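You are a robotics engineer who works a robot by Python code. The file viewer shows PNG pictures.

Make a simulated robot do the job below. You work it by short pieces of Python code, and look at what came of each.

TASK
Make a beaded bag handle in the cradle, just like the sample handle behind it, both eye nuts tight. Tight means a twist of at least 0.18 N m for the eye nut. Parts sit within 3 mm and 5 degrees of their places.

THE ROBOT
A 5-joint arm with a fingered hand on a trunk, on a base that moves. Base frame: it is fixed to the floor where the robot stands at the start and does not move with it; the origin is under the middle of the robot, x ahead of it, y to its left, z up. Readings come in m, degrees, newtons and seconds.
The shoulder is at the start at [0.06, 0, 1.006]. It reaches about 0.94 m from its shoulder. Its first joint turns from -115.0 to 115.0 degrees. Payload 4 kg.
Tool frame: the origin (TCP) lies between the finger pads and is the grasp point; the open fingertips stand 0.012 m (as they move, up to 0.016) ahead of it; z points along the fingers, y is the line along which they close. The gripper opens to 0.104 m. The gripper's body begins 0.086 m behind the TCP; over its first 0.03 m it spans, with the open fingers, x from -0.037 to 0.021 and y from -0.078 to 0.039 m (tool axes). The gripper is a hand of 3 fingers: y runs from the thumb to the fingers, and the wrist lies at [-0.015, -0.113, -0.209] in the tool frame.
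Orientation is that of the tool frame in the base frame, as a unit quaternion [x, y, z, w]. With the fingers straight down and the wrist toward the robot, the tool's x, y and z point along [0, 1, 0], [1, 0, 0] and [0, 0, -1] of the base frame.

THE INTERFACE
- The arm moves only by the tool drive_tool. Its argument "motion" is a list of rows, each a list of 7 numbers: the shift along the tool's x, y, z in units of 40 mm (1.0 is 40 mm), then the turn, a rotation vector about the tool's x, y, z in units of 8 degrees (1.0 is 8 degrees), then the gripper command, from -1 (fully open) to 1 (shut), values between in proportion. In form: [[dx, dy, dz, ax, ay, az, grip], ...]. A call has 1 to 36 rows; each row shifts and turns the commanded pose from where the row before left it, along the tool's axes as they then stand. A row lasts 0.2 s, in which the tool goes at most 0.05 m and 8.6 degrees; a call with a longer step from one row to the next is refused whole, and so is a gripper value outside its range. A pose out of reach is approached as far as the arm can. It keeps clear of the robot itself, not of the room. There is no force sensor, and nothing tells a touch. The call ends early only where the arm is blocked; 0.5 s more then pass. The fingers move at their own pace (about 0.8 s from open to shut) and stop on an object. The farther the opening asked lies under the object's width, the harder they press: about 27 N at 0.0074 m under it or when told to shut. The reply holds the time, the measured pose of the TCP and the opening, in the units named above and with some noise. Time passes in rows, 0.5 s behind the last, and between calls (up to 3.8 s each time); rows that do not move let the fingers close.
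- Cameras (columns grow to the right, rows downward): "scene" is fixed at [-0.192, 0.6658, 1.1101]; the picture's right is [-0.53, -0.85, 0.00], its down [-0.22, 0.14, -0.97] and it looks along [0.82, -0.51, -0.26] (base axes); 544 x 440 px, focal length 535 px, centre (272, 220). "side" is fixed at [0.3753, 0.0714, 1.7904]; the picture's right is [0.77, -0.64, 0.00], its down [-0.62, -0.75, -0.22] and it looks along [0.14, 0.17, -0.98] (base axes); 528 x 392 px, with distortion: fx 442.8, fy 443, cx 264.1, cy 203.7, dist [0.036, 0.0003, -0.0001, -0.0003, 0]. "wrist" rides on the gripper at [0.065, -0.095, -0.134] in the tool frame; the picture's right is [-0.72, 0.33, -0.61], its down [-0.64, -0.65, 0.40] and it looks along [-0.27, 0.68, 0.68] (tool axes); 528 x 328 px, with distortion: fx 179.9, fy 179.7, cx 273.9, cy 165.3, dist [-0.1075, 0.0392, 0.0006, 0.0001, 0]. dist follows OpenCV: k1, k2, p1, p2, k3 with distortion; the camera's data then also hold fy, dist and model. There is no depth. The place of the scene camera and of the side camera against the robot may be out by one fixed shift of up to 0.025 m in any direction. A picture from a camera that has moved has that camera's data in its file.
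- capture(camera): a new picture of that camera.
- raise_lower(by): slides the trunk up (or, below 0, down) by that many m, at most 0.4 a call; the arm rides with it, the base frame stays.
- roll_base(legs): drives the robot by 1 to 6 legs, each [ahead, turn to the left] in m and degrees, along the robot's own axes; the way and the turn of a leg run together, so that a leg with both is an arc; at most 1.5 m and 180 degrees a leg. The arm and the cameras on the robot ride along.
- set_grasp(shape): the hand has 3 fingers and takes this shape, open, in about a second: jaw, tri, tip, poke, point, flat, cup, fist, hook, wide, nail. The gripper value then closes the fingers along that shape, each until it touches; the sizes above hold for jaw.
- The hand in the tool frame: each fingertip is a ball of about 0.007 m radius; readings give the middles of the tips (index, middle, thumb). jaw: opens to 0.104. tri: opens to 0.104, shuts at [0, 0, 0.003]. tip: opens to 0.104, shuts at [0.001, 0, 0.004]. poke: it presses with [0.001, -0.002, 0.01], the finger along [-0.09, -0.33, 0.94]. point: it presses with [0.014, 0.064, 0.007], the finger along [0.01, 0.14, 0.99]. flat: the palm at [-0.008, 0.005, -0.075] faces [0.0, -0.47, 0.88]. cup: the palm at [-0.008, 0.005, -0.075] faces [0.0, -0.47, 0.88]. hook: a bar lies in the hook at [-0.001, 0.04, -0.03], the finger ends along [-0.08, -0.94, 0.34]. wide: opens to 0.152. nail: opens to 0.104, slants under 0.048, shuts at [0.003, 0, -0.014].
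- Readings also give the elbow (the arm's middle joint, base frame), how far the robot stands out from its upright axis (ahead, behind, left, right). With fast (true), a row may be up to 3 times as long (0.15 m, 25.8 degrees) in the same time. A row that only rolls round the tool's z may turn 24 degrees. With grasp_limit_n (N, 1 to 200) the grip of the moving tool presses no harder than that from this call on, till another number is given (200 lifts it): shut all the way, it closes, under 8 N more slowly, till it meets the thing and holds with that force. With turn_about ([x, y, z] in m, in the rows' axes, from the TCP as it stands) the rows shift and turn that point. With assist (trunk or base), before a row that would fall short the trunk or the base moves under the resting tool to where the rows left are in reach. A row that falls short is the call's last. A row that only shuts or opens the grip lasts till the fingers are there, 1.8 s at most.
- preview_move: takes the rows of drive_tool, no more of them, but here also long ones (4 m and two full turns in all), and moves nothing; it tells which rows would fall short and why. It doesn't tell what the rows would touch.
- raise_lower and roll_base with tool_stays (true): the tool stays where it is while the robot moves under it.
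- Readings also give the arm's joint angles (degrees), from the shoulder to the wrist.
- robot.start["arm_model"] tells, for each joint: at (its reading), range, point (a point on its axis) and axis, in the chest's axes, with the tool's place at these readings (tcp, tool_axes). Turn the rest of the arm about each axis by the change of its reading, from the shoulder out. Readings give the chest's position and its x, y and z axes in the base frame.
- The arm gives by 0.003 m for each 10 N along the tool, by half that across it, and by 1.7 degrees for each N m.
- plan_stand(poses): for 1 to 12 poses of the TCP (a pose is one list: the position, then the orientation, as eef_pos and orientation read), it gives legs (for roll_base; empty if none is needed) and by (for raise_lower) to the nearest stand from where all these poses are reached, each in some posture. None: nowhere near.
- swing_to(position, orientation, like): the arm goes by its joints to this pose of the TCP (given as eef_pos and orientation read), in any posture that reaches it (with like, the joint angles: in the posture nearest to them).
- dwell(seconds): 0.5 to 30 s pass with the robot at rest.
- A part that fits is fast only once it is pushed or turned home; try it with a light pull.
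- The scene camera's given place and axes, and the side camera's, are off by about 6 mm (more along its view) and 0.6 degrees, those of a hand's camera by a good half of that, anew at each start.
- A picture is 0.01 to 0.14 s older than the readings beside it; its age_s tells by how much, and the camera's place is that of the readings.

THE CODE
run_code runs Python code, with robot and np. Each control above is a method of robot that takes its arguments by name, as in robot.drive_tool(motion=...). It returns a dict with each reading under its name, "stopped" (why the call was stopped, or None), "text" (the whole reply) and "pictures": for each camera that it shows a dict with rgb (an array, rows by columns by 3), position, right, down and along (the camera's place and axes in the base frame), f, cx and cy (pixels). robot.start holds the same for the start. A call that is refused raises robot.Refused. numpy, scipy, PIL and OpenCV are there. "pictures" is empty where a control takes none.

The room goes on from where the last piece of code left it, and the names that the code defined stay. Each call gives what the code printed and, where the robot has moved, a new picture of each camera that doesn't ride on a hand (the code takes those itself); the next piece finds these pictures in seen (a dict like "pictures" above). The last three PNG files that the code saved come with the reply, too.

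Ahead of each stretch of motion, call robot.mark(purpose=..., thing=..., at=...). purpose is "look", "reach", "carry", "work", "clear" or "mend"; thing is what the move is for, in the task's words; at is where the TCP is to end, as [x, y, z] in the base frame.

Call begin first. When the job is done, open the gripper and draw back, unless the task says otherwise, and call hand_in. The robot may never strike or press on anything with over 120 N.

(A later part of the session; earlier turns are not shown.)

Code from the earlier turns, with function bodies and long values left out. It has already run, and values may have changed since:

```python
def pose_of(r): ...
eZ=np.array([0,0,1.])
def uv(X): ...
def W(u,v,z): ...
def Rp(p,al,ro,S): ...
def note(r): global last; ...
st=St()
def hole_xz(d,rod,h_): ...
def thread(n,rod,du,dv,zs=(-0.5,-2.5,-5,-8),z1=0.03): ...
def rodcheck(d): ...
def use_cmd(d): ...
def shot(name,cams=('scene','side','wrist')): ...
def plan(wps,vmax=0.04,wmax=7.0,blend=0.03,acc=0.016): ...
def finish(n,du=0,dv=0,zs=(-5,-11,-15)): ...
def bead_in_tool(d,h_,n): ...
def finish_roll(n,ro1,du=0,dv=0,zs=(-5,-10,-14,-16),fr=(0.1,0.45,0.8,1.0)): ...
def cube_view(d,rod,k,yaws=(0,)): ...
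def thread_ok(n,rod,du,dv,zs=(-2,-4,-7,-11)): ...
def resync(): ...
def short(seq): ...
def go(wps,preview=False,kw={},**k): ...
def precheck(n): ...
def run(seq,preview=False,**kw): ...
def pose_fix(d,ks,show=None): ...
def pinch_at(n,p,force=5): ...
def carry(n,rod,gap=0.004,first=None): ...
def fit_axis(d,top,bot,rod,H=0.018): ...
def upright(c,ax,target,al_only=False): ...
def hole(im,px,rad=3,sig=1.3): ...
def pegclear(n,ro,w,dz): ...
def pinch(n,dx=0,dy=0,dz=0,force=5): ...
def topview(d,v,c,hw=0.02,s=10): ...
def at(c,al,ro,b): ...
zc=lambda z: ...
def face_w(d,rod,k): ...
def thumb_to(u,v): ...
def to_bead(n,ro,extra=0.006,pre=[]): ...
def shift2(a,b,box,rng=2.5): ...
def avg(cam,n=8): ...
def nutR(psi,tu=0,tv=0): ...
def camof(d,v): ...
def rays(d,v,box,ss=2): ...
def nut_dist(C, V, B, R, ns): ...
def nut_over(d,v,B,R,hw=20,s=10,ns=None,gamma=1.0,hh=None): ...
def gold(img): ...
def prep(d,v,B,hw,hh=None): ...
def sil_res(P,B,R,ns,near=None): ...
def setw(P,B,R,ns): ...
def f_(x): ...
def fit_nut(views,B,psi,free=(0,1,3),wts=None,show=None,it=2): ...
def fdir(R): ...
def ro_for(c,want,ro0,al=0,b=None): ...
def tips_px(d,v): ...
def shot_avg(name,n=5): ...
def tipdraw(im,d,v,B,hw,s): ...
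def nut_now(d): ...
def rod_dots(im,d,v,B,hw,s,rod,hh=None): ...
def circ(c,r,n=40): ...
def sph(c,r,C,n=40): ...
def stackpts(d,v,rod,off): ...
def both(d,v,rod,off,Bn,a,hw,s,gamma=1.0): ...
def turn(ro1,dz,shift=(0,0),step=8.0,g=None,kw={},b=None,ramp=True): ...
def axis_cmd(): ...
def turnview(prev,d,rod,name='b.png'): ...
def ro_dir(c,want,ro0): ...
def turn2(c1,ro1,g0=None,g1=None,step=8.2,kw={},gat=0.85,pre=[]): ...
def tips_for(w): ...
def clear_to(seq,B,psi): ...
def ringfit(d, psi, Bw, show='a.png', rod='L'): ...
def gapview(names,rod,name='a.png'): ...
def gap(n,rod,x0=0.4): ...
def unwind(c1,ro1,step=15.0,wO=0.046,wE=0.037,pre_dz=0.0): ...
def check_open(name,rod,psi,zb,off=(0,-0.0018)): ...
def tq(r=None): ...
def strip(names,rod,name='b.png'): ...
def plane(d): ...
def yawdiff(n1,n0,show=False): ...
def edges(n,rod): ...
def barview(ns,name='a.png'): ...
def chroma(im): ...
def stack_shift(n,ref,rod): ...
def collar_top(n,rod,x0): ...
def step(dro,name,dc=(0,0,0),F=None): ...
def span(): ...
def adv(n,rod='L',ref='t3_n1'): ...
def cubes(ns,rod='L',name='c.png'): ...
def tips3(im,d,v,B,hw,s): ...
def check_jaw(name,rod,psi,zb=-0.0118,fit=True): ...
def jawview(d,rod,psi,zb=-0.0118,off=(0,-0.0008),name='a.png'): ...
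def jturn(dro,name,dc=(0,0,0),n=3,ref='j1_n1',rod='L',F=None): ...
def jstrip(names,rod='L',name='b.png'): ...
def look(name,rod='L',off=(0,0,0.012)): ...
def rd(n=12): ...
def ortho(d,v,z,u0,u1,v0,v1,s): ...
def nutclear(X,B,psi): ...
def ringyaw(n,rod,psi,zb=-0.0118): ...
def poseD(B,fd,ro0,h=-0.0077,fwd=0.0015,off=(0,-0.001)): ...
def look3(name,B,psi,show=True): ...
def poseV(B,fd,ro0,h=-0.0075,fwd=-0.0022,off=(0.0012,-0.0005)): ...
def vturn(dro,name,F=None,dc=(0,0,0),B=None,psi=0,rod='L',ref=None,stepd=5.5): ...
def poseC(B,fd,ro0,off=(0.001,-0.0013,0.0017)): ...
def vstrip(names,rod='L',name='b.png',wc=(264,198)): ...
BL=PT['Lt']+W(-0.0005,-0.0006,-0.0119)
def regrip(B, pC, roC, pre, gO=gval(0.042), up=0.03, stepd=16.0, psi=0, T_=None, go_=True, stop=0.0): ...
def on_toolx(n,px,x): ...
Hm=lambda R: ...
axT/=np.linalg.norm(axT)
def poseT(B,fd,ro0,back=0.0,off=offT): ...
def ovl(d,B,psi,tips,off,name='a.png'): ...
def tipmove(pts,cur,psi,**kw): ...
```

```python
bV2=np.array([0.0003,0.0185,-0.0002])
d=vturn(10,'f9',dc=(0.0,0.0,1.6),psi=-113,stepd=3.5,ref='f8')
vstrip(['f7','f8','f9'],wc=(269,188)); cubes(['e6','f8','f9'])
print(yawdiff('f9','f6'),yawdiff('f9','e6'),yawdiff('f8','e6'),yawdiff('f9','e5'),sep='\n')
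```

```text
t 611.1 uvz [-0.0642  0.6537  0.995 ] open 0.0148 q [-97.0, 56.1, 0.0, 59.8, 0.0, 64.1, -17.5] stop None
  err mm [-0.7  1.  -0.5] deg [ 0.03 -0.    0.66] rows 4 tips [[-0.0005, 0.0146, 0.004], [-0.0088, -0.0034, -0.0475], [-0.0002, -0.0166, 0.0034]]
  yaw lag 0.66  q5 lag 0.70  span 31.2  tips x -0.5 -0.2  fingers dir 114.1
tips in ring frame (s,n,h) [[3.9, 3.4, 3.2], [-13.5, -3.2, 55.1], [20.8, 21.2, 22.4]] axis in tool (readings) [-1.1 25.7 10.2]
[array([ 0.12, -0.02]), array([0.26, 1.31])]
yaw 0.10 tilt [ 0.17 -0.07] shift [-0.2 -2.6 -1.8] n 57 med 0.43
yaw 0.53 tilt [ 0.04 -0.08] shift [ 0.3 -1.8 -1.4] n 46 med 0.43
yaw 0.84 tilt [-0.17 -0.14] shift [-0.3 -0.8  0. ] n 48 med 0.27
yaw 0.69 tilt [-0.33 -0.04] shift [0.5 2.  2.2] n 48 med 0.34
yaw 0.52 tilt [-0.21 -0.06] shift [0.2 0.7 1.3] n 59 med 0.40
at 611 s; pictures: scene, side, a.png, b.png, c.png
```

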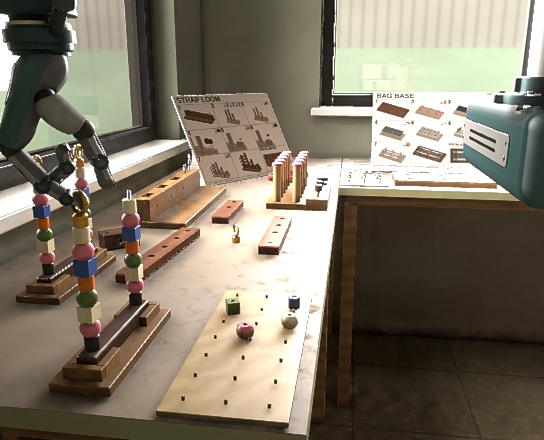

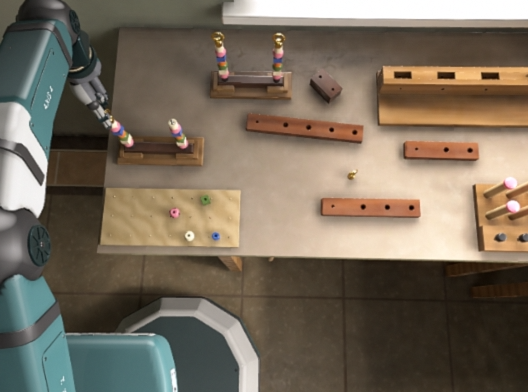

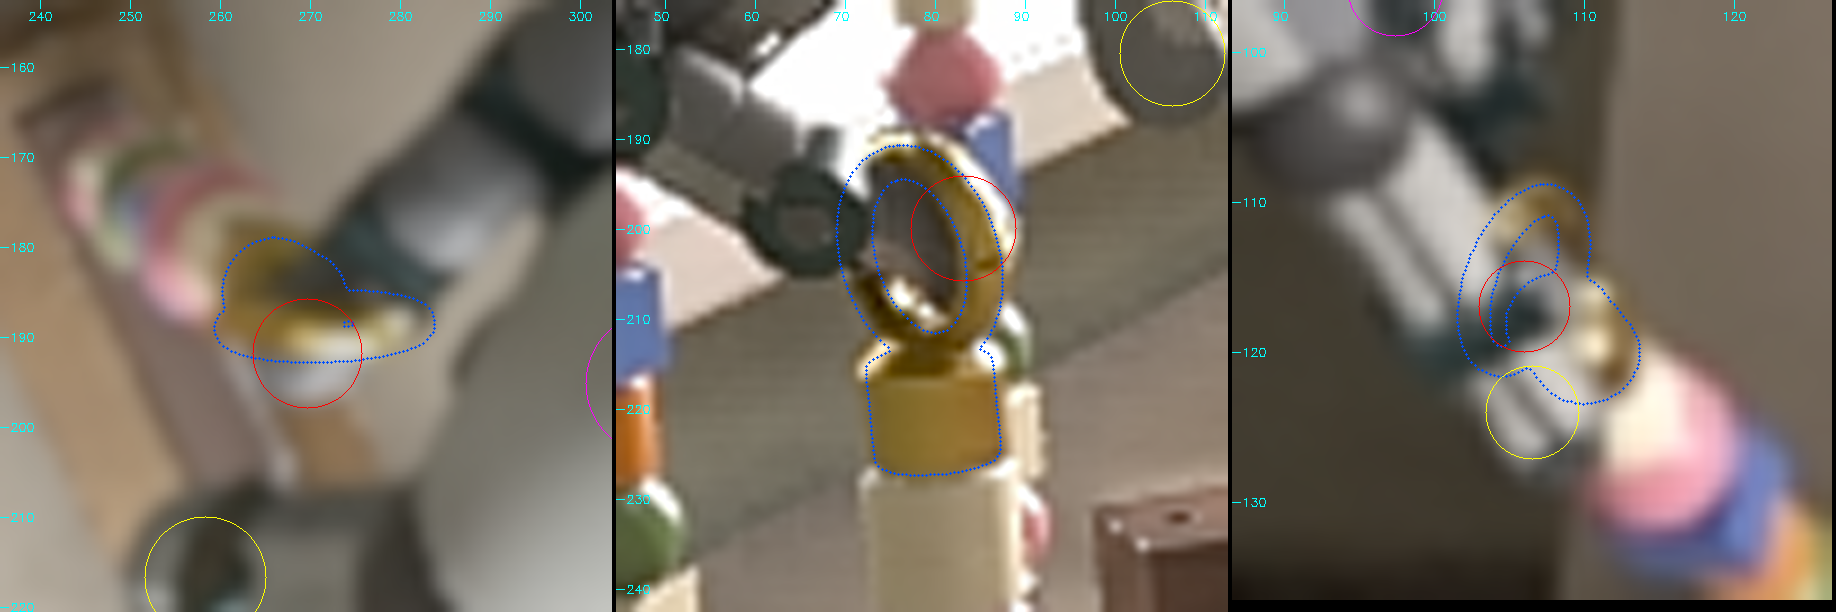

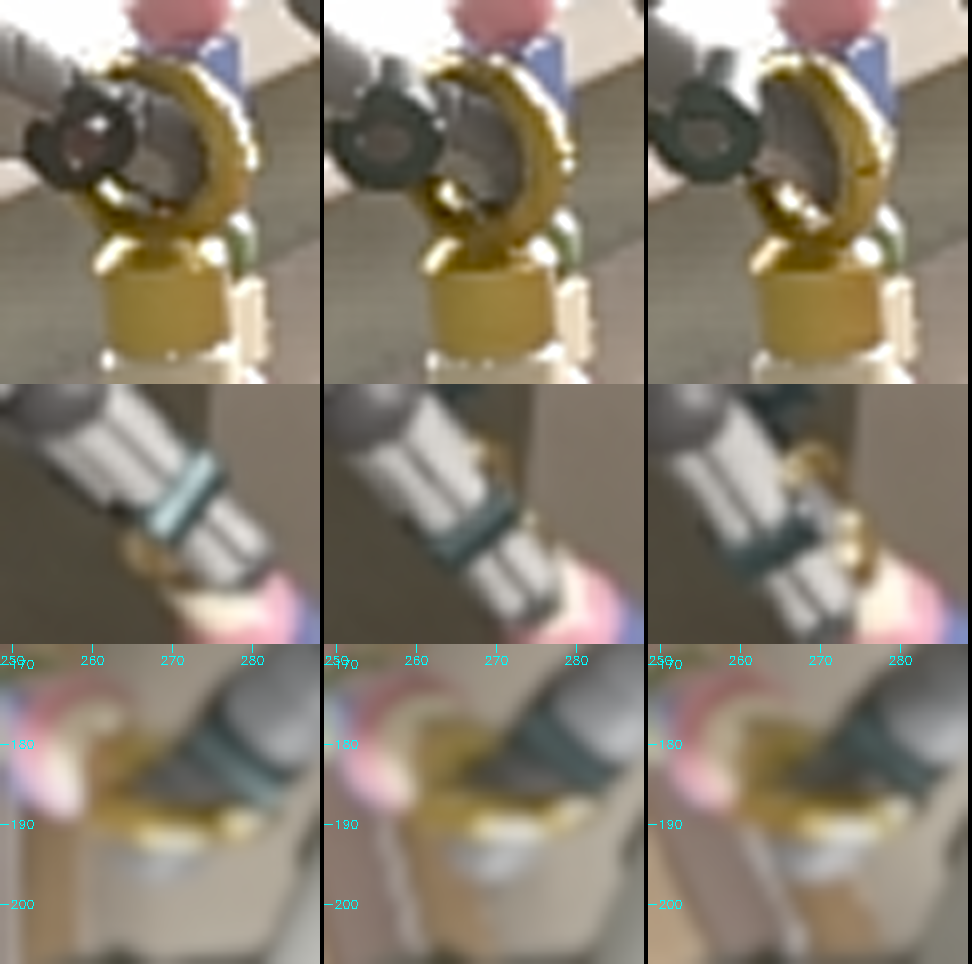

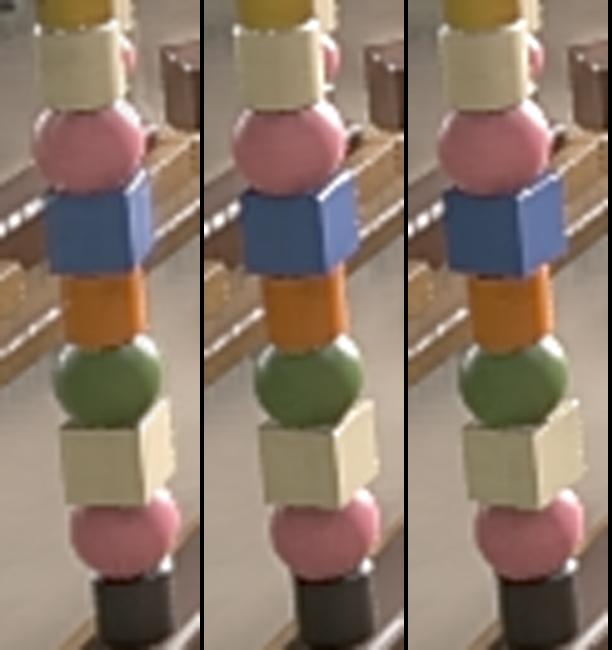

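```python
psiL=-112
c0=st.p+st.R@bV2; ro0=st.ro; ro1=ro0-31
seq=[(at(c0+W(0,0,-0.0016)*x,0,ro0+(ro1-ro0)*x,bV2),0,ro0+(ro1-ro0)*x,st.g) for x in(0.12,0.35,0.6,0.83,1.0)]
p1=seq[-1][0]; R1=Rp(p1,0,ro1,st.S); a=R1@axT; a[2]=0; a/=np.linalg.norm(a); print(fdir(R1),uv(a))
seq+=[(p1+a*d_/1000+eZ*z_/1000,0,ro1,st.g) for d_,z_ in[(2.5,0.5),(6,1.5),(9,3.2),(12,5.0),(14.5,6.2),(15.5,6.6)]]
print(short(seq))
robot.mark(purpose="clear",thing="left eye nut",at=seq[-1][0].tolist())
r=run(seq); tq()
d=look3('f10',BL,psiL); print([np.round(stack_shift('f10','u7_n1',r_),2) for r_ in 'LR'])
```

```text
146.4066928206979 [-0.88094654  0.4732158   0.        ]
None
t 613.9 uvz [-0.072   0.6657  0.9991] open 0.017 q [-99.4, 57.9, 0.0, 55.8, 0.0, 66.3, -47.8] stop None
  err mm [-1.   0.2 -1.4] deg [ 0.   -0.02 -0.14] rows 11 tips [[-0.0004, 0.0185, 0.005], [-0.0088, -0.0034, -0.0475], [-0.0002, -0.0166, 0.0034]]
  yaw lag -0.14  q5 lag -0.00  span 35.1  tips x -0.4 -0.2  fingers dir 147.6
tips in ring frame (s,n,h) [[-0.1, -13.6, 4.1], [-10.9, -25.9, 59.2], [5.0, 13.0, 26.5]] axis in tool (readings) [-2.8 15.4 23.1]
[array([ 0.2 , -0.47]), array([ 9.49, -5.79])]
at 614 s; pictures: scene, side, a.png
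```

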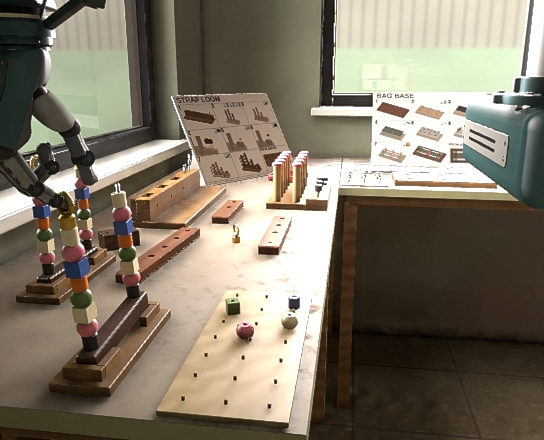

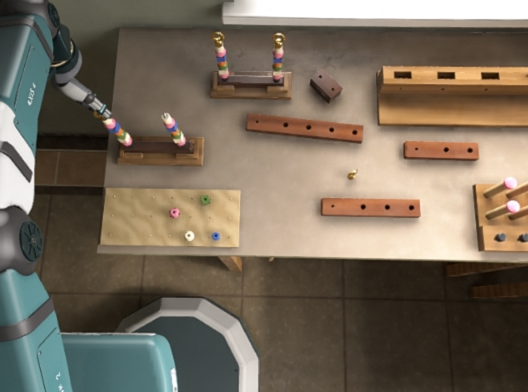

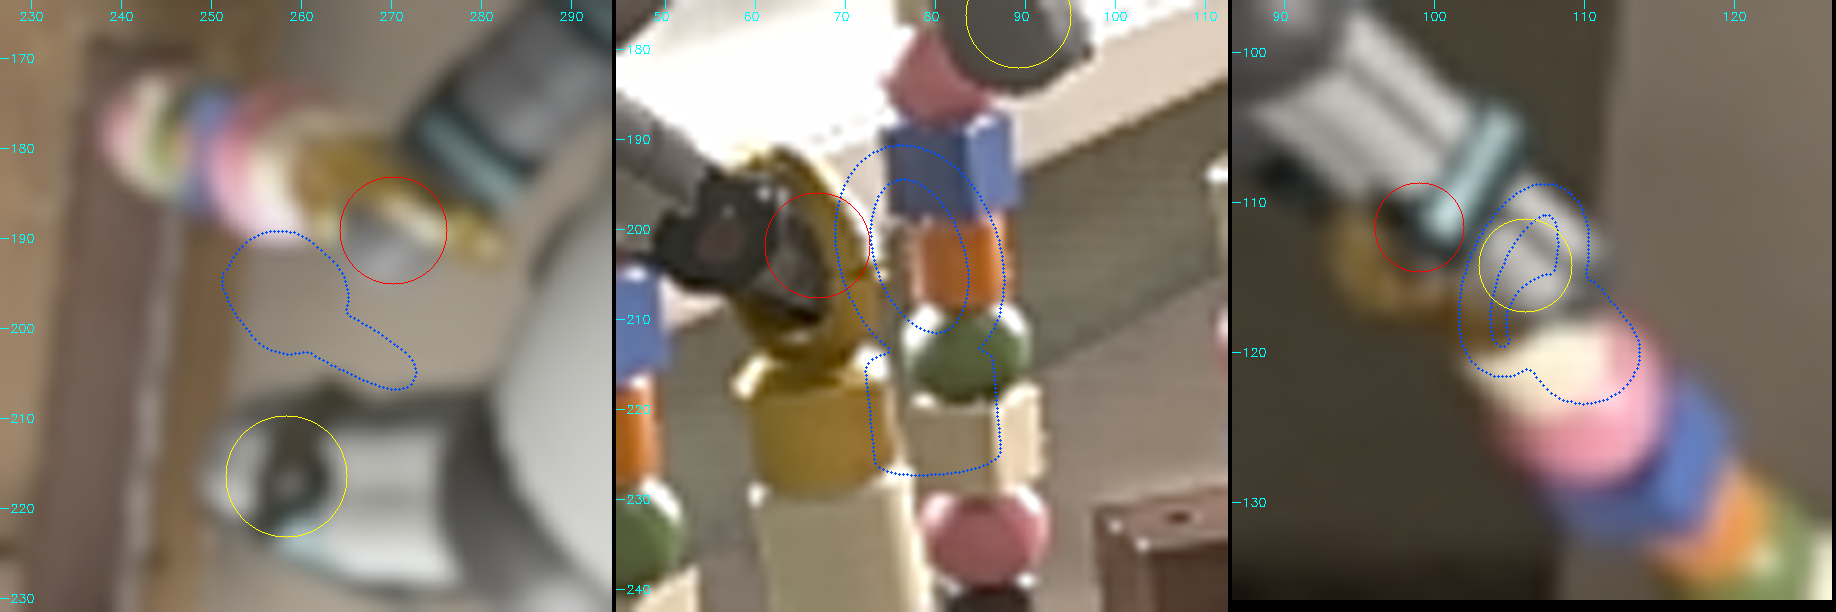

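```python
aL=a.copy(); p0=st.p.copy()
seq=[(p0-aL*d_/1000-eZ*z_/1000,0,st.ro,st.g) for d_,z_ in[(1.5,0.6),(4.5,1.8),(7.5,3.0),(9.5,4.0),(10,4.6)]]
robot.mark(purpose="mend",thing="bag handle",at=seq[-1][0].tolist())
r=run(seq); tq()
d=look3('f11',BL,psiL); print([np.round(stack_shift('f11','u7_n1',r_),2) for r_ in 'LR'])
```

```text
t 615.2 uvz [-0.0636  0.6624  0.9941] open 0.017 q [-98.7, 57.1, 0.0, 58.0, 0.0, 64.8, -48.0] stop None
  err mm [-1.4  1.6 -1.8] deg [0.04 0.13 0.09] rows 5 tips [[0.0002, 0.014, 0.0034], [-0.0088, -0.0034, -0.0475], [-0.0002, -0.0166, 0.0034]]
  yaw lag 0.09  q5 lag 0.20  span 30.6  tips x 0.2 -0.2  fingers dir 146.8
tips in ring frame (s,n,h) [[0.8, -2.1, 3.1], [-11.3, -16.7, 54.2], [5.1, 22.0, 21.5]] axis in tool (readings) [-1.  19.5 13.8]
[array([-0.06, -2.52]), array([ 1.65, -2.16])]
at 615 s; pictures: scene, side, a.png
```

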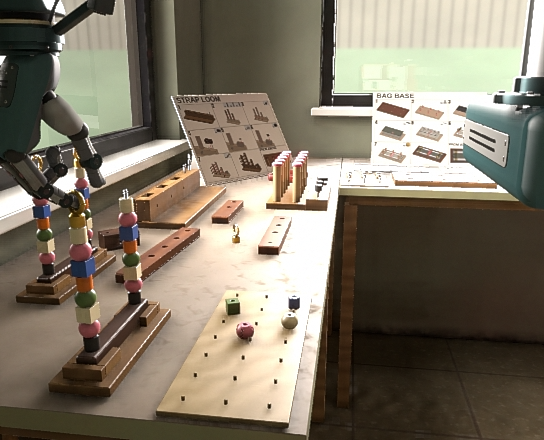

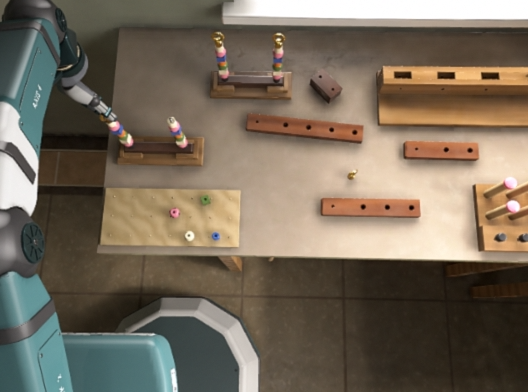

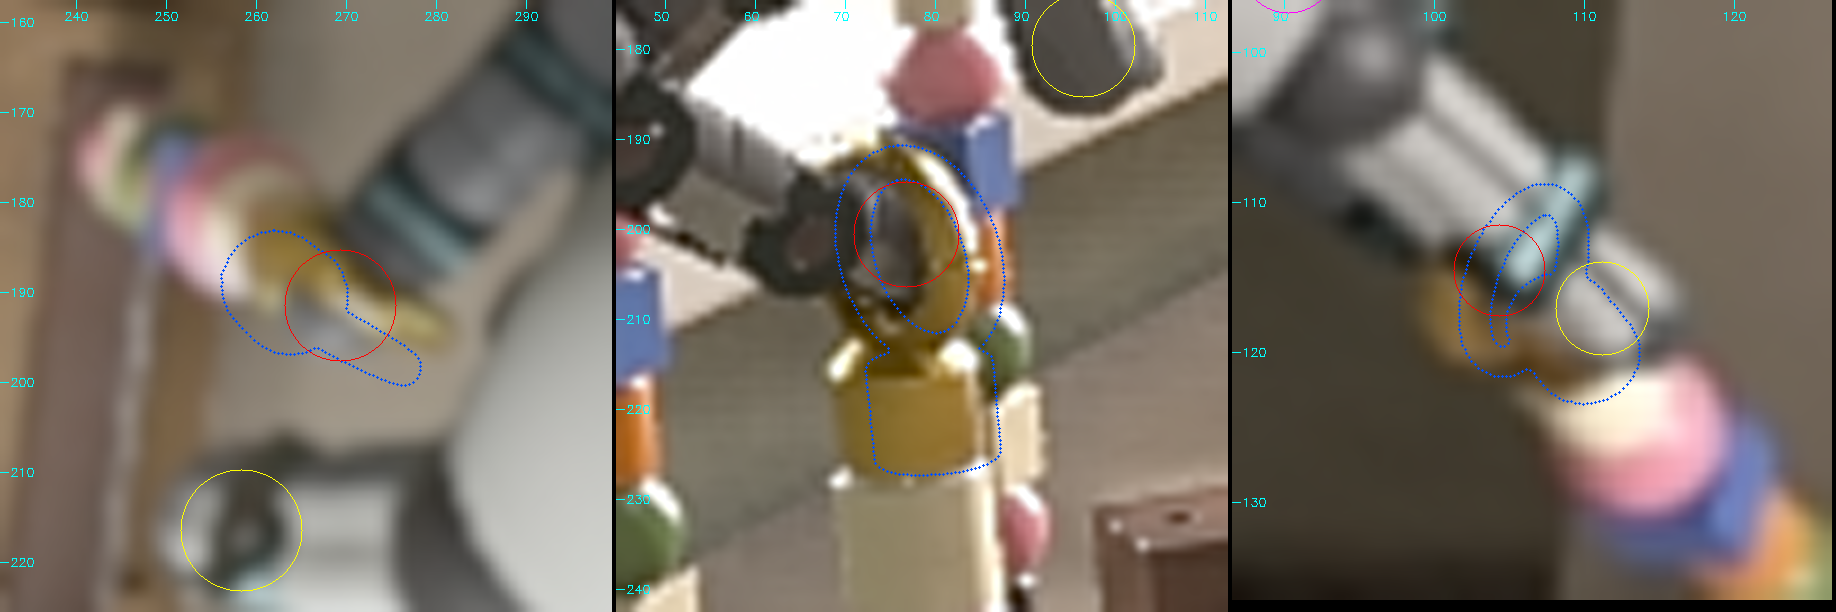

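```python
p0=st.p.copy()
seq=[(p0-eZ*z_/1000+aL*d_/1000,0,st.ro,st.g) for d_,z_ in[(0,0.7),(0.3,1.4),(0.7,2.0),(1.0,2.5)]]
robot.mark(purpose="mend",thing="bag handle",at=seq[-1][0].tolist())
r=run(seq); tq()
d=look3('f12',BL,psiL); print([np.round(stack_shift('f12','u7_n1',r_),2) for r_ in 'LR'])
vstrip(['f10','f11','f12'],wc=(269,188))
```

```text
t 616.5 uvz [-0.0635  0.663   0.9929] open 0.0152 q [-98.8, 57.3, 0.0, 57.8, 0.0, 64.7, -48.0] stop None
  err mm [-0.4  1.8 -0.5] deg [0.04 0.13 0.01] rows 4 tips [[0.0014, 0.0121, 0.0031], [-0.0088, -0.0034, -0.0475], [-0.0002, -0.0166, 0.0034]]
  yaw lag 0.01  q5 lag 0.20  span 28.7  tips x 1.4 -0.2  fingers dir 146.9
tips in ring frame (s,n,h) [[1.6, -1.1, 3.3], [-11.9, -16.9, 53.0], [4.5, 21.9, 20.3]] axis in tool (readings) [-0.4 18.6 13. ]
[array([-0.13, -1.87]), array([ 1.22, -1.47])]
at 616 s; pictures: scene, side, a.png, b.png
```

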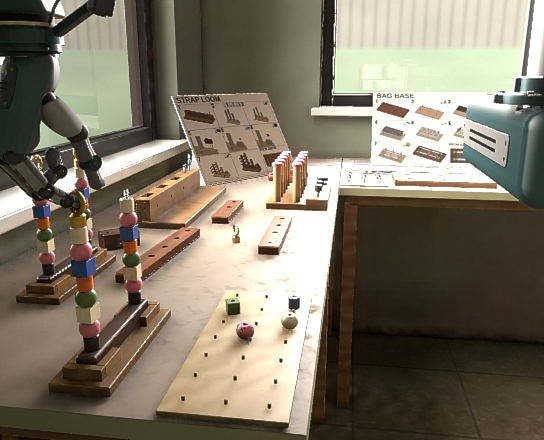

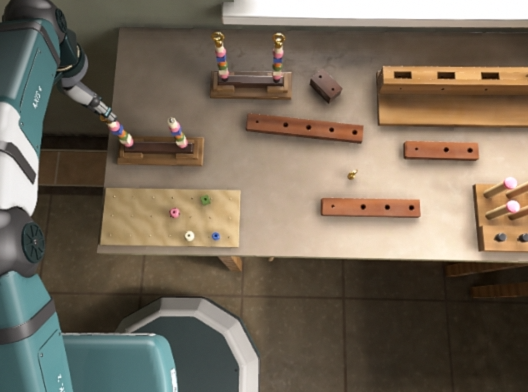

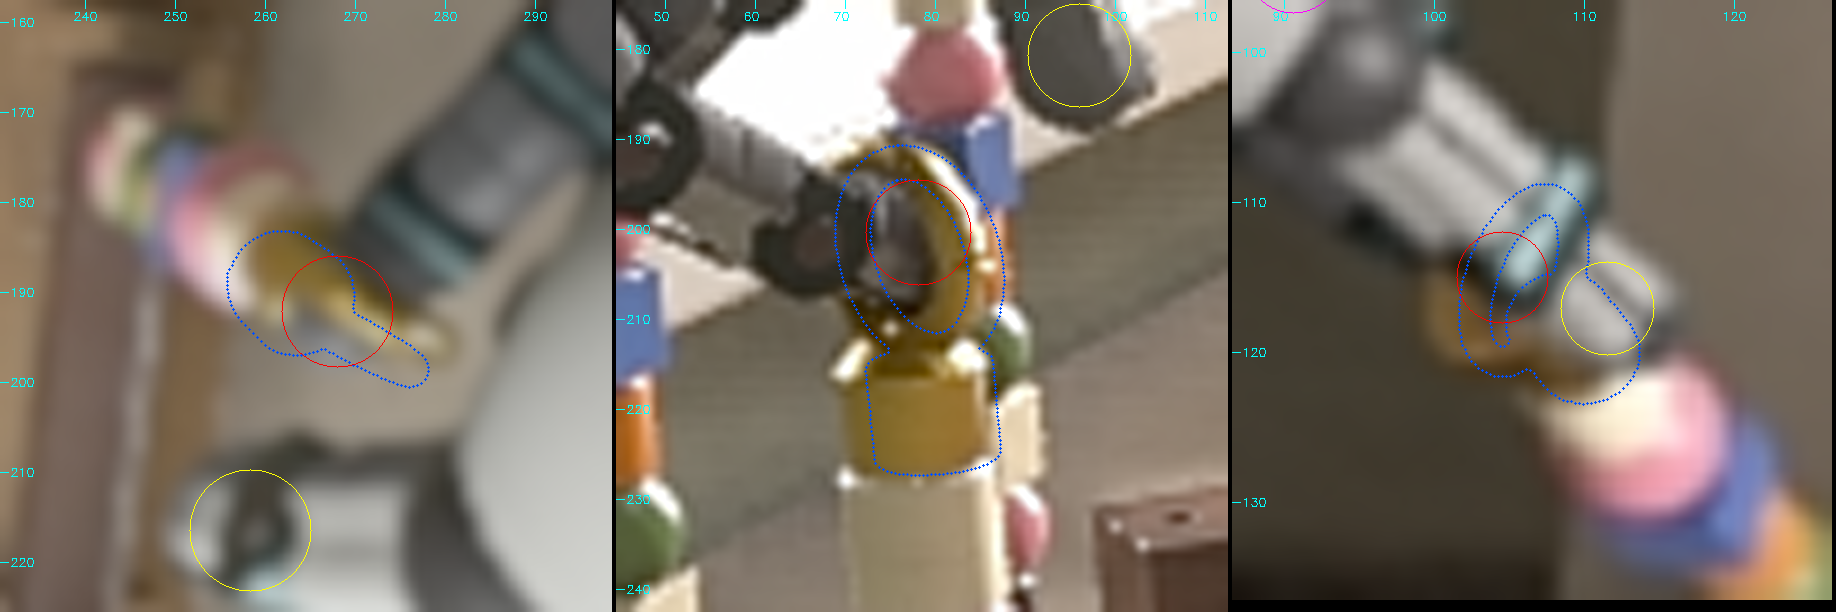

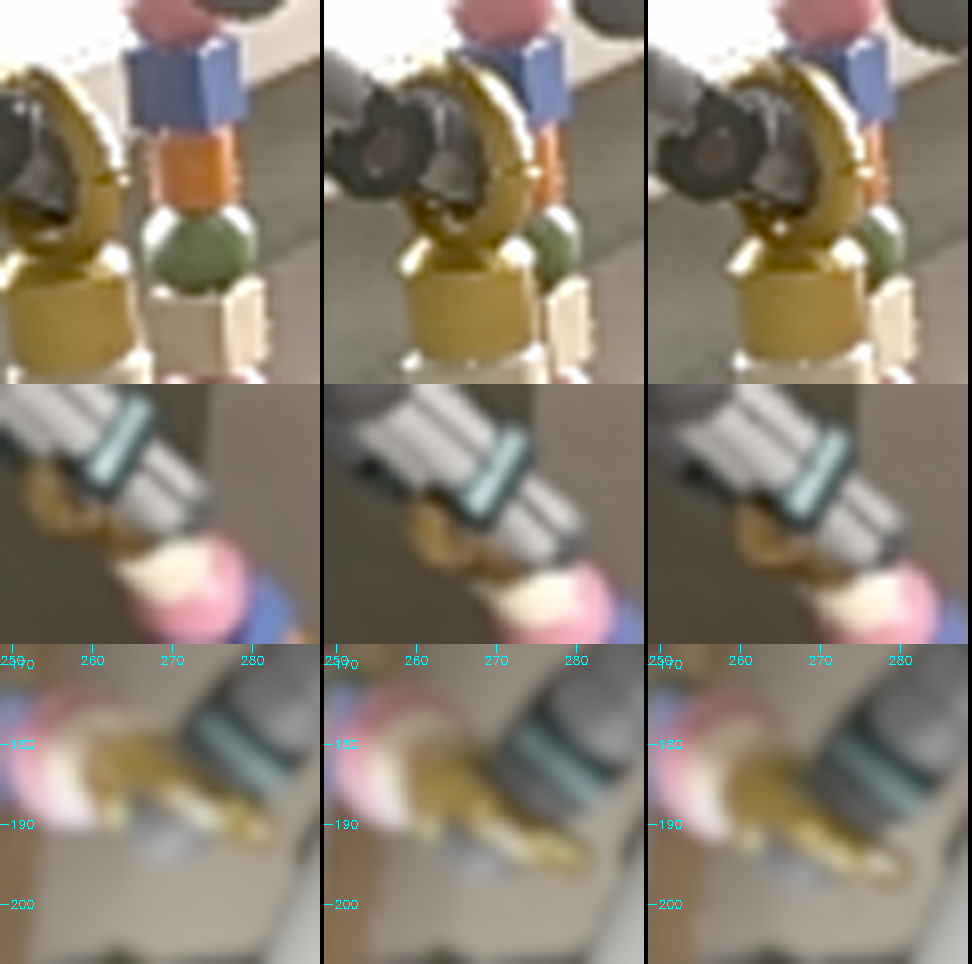

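```python
bN=np.array([0.001,0.0140,0.0020])
c0=st.p+st.R@bN
for al in (-24,-16,-8,0,8,16,24):
    ro=ro_for(c0,149,st.ro,al,bN); p=at(c0,al,ro,bN); R=Rp(p,al,ro,st.S); a_=uv(R@axT)
    print(al,round(ro,1),'elev %.1f az %.1f roll %.1f'%(np.degrees(np.arcsin(a_[2])),np.degrees(np.arctan2(a_[1],a_[0])),np.degrees(np.arcsin(R[2,0]))),short([(p,al,ro,st.g)]) if abs(al)<=8 else '')
```

```text
-24 -33.6 elev -3.2 az 135.7 roll 13.0 
-16 -39.8 elev 4.3 az 141.8 roll 10.2 
-8 -45.1 elev 10.6 az 148.0 roll 5.7 None
0 -49.8 elev 15.8 az 154.4 roll -0.0 None
8 -54.0 elev 19.8 az 160.9 roll -6.5 None
16 -57.6 elev 22.5 az 167.6 roll -13.5 
24 -60.9 elev 24.0 az 174.2 roll -20.8
at 616 s; pictures: scene, side
```

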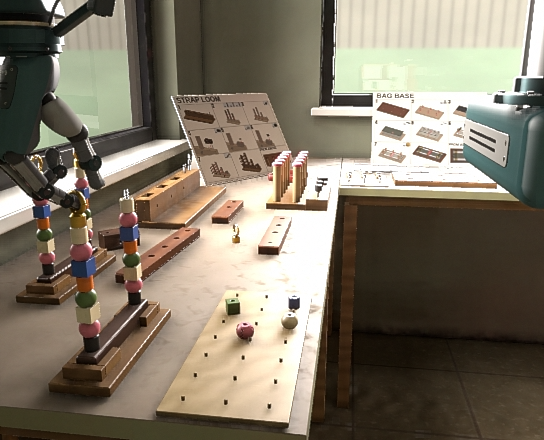

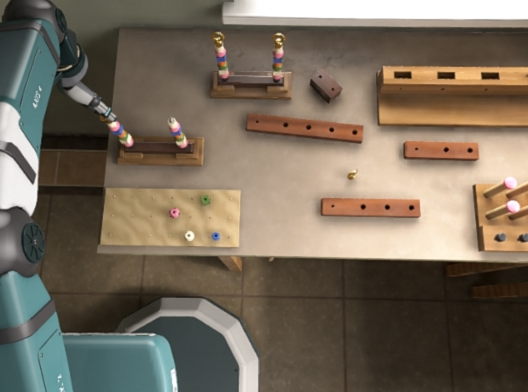

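```python
def az_ro(c,al,az,ro,b):
    for i in range(6):
        a_=uv(Rp(at(c,al,ro,b),al,ro,st.S)@axT); ro+=(np.degrees(np.arctan2(a_[1],a_[0]))-az+180)%360-180
    return ro
seq=[]
for x in (0.1,0.3,0.52,0.74,0.92,1.0):
    c=c0+aL*0.003*x+eZ*0.0015*min(1,2*x); al=-16*x; ro=az_ro(c,al,152,st.ro,bN); seq.append((at(c,al,ro,bN),al,ro,st.g))
print([(round(s[1],1),round(s[2],1)) for s in seq],short(seq))
if not short(seq):
    robot.mark(purpose="mend",thing="left eye nut",at=seq[-1][0].tolist())
    r=run(seq); tq()
    d=look3('f13',BL,psiL); print([np.round(stack_shift('f13','u7_n1',r_),2) for r_ in 'LR'])
```

```text
[(-1.6, np.float64(-47.9)), (-4.8, np.float64(-48.4)), (-8.3, np.float64(-49.0)), (-11.8, np.float64(-49.4)), (-14.7, np.float64(-49.7)), (-16.0, np.float64(-49.8))] None
t 618.2 uvz [-0.065   0.6641  0.9955] open 0.0153 q [-99.0, 81.0, 0.0, 14.4, 0.0, 97.8, -49.6] stop None
  err mm [ 1.  -1.9 -0.6] deg [ 2.88  0.5  -0.28] rows 6 tips [[0.0003, 0.0151, 0.004], [-0.0088, -0.0034, -0.0475], [-0.0002, -0.0166, 0.0034]]
  yaw lag -0.28  q5 lag -0.19  span 31.7  tips x 0.3 -0.2  fingers dir 161.0
tips in ring frame (s,n,h) [[3.3, -2.7, 2.2], [-19.9, -24.5, 47.6], [1.5, 18.9, 25.3]] axis in tool (readings) [-5.6 20.8 12.1]
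[array([-0.42, -1.64]), array([ 2.13, -0.78])]
at 618 s; pictures: scene, side, a.png
```

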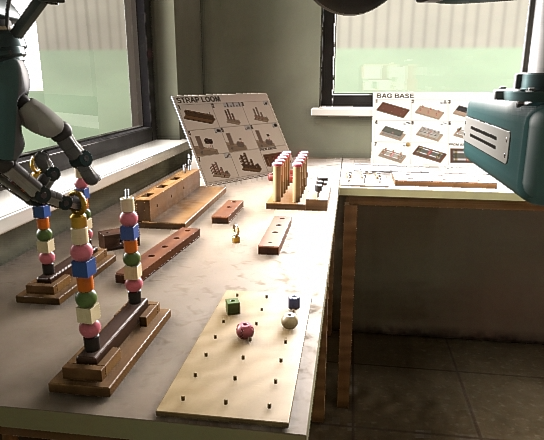

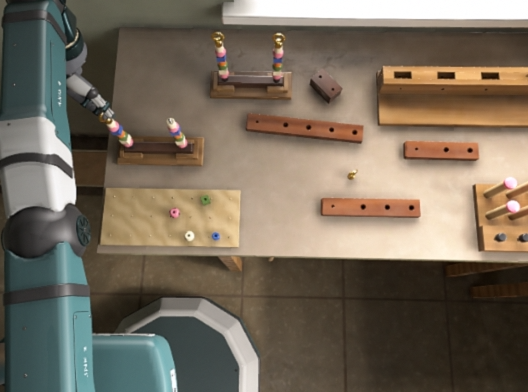

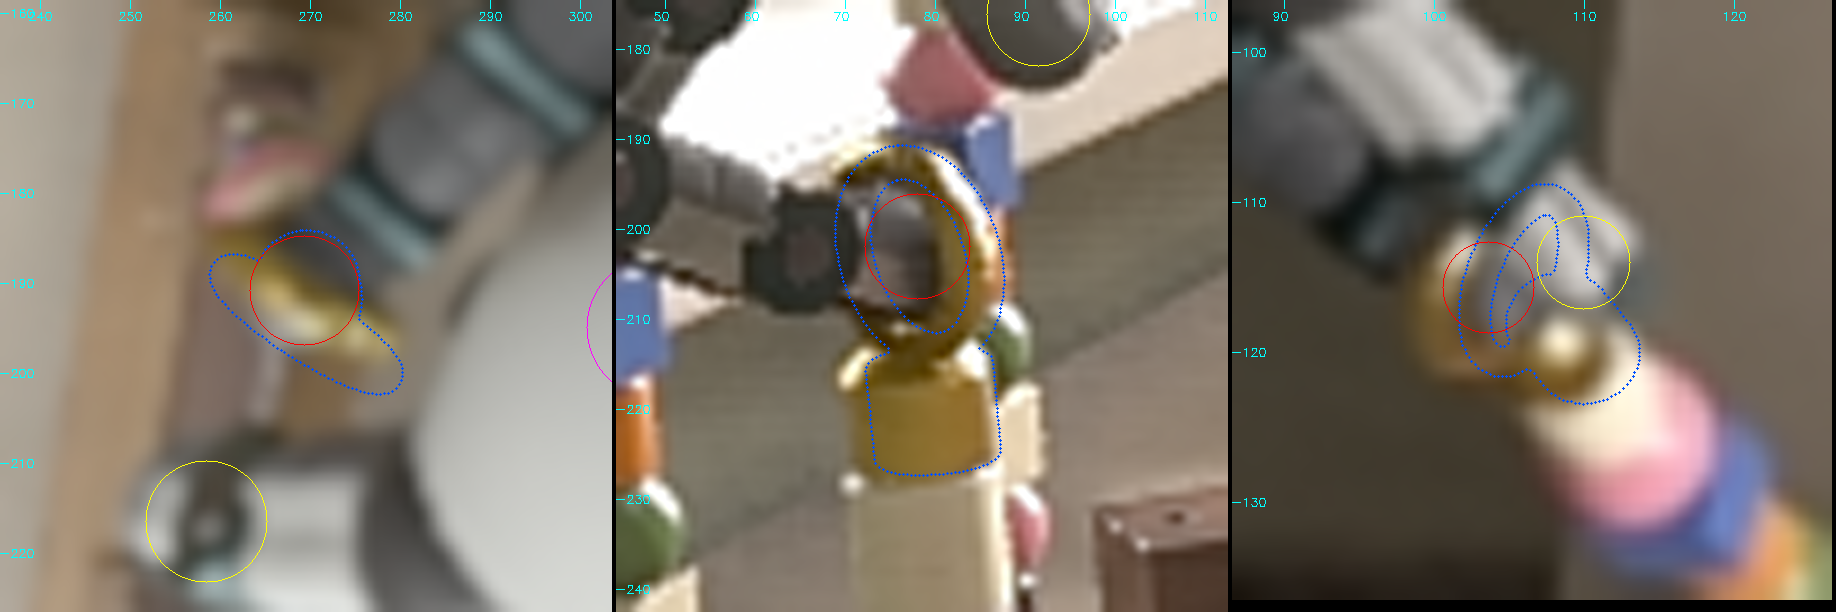

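```python
p0=st.p.copy()
seq=[(p0+eZ*z_/1000+aL*d_/1000,st.al,st.ro,st.g) for d_,z_ in[(0,1.0),(0.3,2.0),(1.2,2.8),(2.8,3.4),(4.0,3.8)]]
print(short(seq))
robot.mark(purpose="clear",thing="left eye nut",at=seq[-1][0].tolist())
r=run(seq); tq()
d=look3('f14',BL,psiL); print([np.round(stack_shift('f14','u7_n1',r_),2) for r_ in 'LR'])
```

```text
None
t 619.8 uvz [-0.0694  0.6631  0.9976] open 0.0161 q [-99.4, 81.9, 0.0, 11.5, 0.0, 99.7, -49.7] stop None
  err mm [ 0.1 -4.8 -2.3] deg [ 2.73  0.63 -0.15] rows 5 tips [[-0.0002, 0.0176, 0.0045], [-0.0088, -0.0034, -0.0475], [-0.0002, -0.0166, 0.0034]]
  yaw lag -0.15  q5 lag -0.09  span 34.2  tips x -0.2 -0.2  fingers dir 161.3
tips in ring frame (s,n,h) [[5.7, -7.7, 2.1], [-17.2, -28.3, 49.7], [4.0, 15.2, 27.4]] axis in tool (readings) [-9.1 19.7 15.4]
[array([-0.96, -2.98]), array([ 4. , -2.5])]
at 620 s; pictures: scene, side, a.png
```

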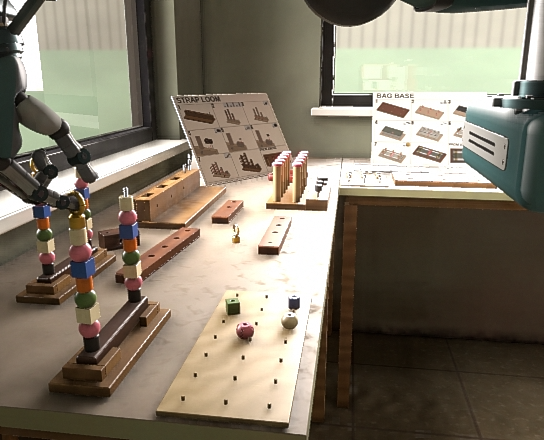

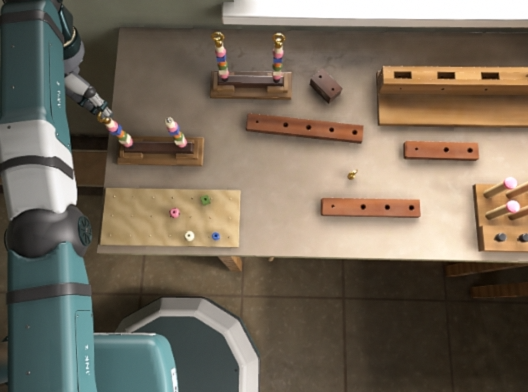

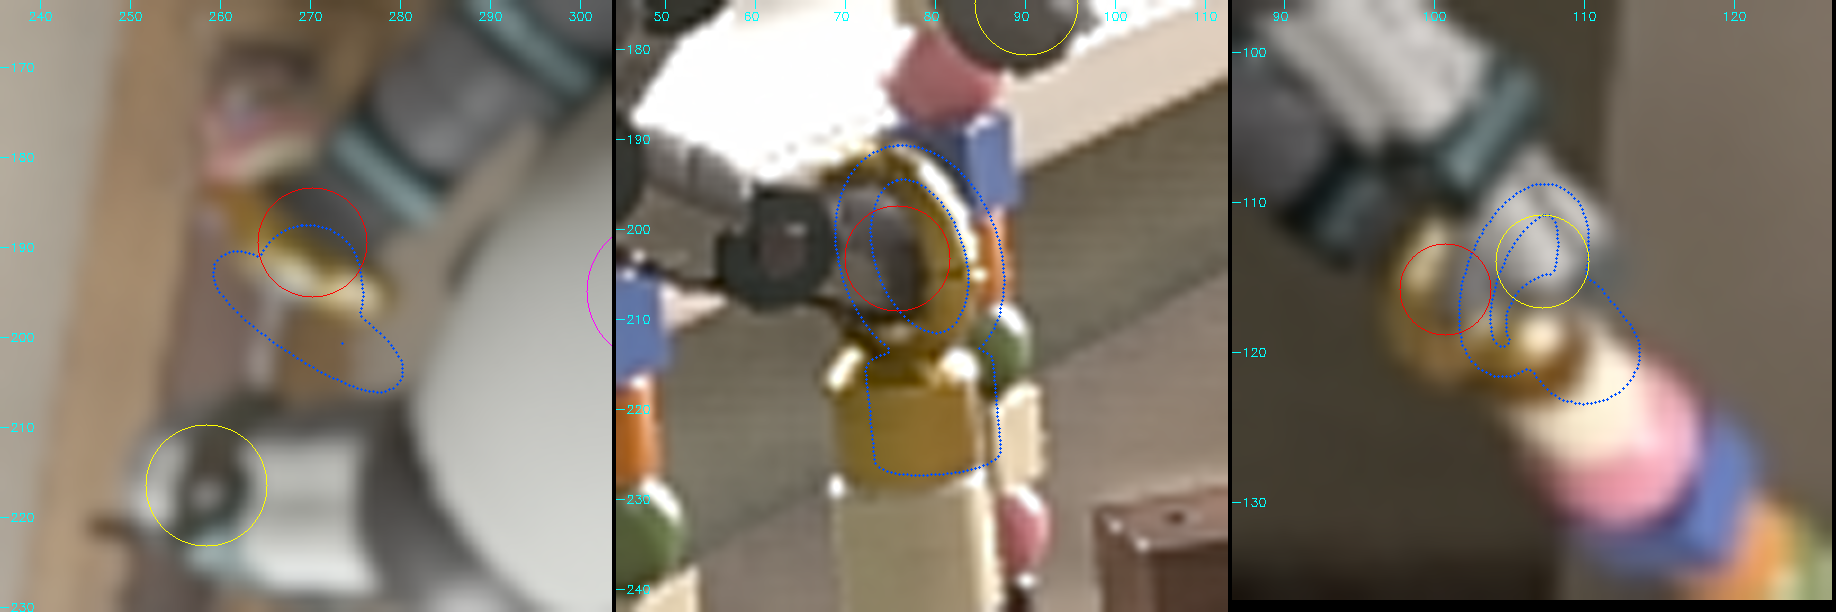

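```python
pm,Rm=pose_of(last); bN=np.array([0.0,0.0150,0.0050])
cA=st.p+st.R@bN; cB=pm+Rm@bN+W(0.0015+0.0008,-0.0015-0.0008,-0.0013+0.0008)
print(uv(cB-cA)*1000)
seq=[]
for x in (0.08,0.22,0.38,0.54,0.70,0.85,0.96,1.0):
    y=min(1,2.5*x); c=cA+(cB-cA)*y; al=-16+5*y; ro=az_ro(c,al,152-36*x,st.ro,bN); seq.append((at(c,al,ro,bN),al,ro,st.g))
print([(round(s[1],1),round(float(s[2]),1)) for s in seq],short(seq))
if not short(seq):
    robot.mark(purpose="mend",thing="left eye nut",at=seq[-1][0].tolist())
    r=run(seq); tq()
    d=look3('f15',BL,psiL); print([np.round(stack_shift('f15','u7_n1',r_),2) for r_ in 'LR'])
```

```text
[ 2.27634647 -6.41682369 -2.61750751]
[(-15.0, -46.5), (-13.2, -41.4), (-11.2, -35.5), (-11, -29.8), (-11, -24.1), (-11, -18.8), (-11, -14.9), (-11, -13.5)] None
t 621.9 uvz [-0.0706  0.6553  0.9957] open 0.017 q [-97.4, 66.1, 0.0, 42.3, 0.0, 80.0, -13.3] stop None
  err mm [ 0.9 -1.2 -1.9] deg [ 2.75  0.42 -0.38] rows 8 tips [[-0.0006, 0.015, 0.0042], [-0.0088, -0.0034, -0.0475], [-0.0002, -0.0166, 0.0034]]
  yaw lag -0.38  q5 lag -0.18  span 31.6  tips x -0.6 -0.2  fingers dir 113.9
tips in ring frame (s,n,h) [[6.4, -1.7, 1.9], [-19.5, -11.8, 49.9], [21.1, 12.9, 25.8]] axis in tool (readings) [-6.7 24.9  8.4]
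[array([-0.31,  3.75]), array([0.27, 3.91])]
at 622 s; pictures: scene, side, a.png
```

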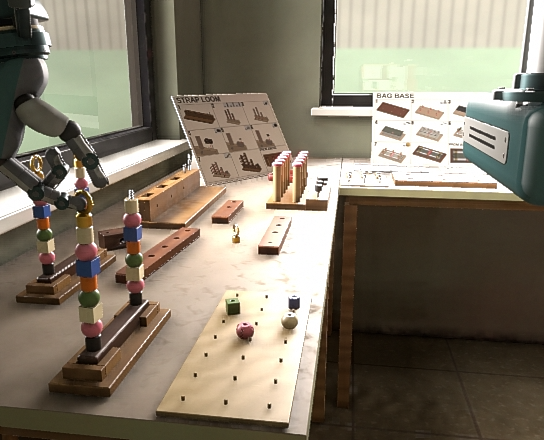

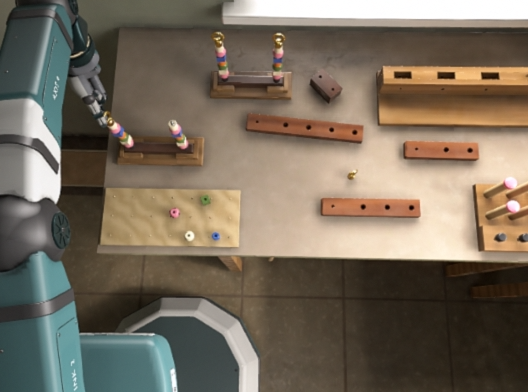

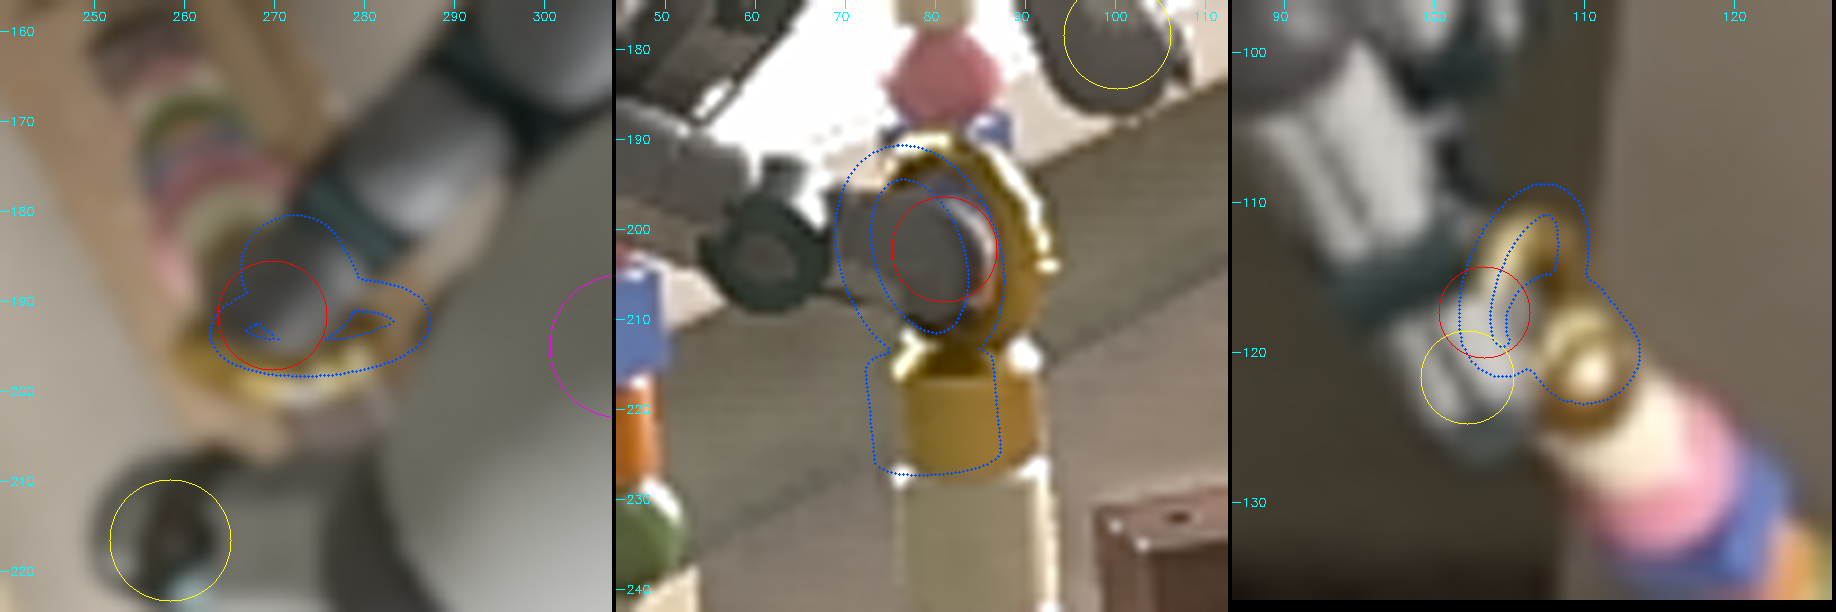

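```python
c0=st.p+st.R@bN; a2=W(np.cos(np.radians(125)),np.sin(np.radians(125)),0); ro0=st.ro
seq=[]
for d_,z_,al in [(1.5,0.5,-11),(4,1.3,-10.5),(7,2.2,-9.8),(11,3.5,-8.8),(15,5.5,-7.5),(17,7,-7)]:
    c=c0+a2*d_/1000+eZ*z_/1000; seq.append((at(c,al,ro0,bN),al,ro0,st.g))
print(short(seq))
robot.mark(purpose="clear",thing="left eye nut",at=seq[-1][0].tolist())
r=run(seq); tq()
d=look3('f16',BL,psiL); print([np.round(stack_shift('f16','u7_n1',r_),2) for r_ in 'LR'])
```

```text
None
t 623.4 uvz [-0.0811  0.668   1.0028] open 0.017 q [-98.2, 64.3, 0.0, 43.8, 0.0, 76.1, -13.6] stop None
  err mm [-0.1 -1.5 -1.3] deg [2.74 0.42 0.12] rows 6 tips [[-0.0006, 0.015, 0.0042], [-0.0088, -0.0034, -0.0475], [-0.0002, -0.0166, 0.0034]]
  yaw lag 0.12  q5 lag 0.12  span 31.6  tips x -0.6 -0.2  fingers dir 113.5
tips in ring frame (s,n,h) [[-2.1, -16.7, 9.5], [-25.0, -25.3, 59.3], [13.8, -1.0, 32.0]] axis in tool (readings) [-11.7  17.8  26. ]
[array([0.1 , 0.44]), array([0.15, 0.42])]
at 623 s; pictures: scene, side, a.png
```

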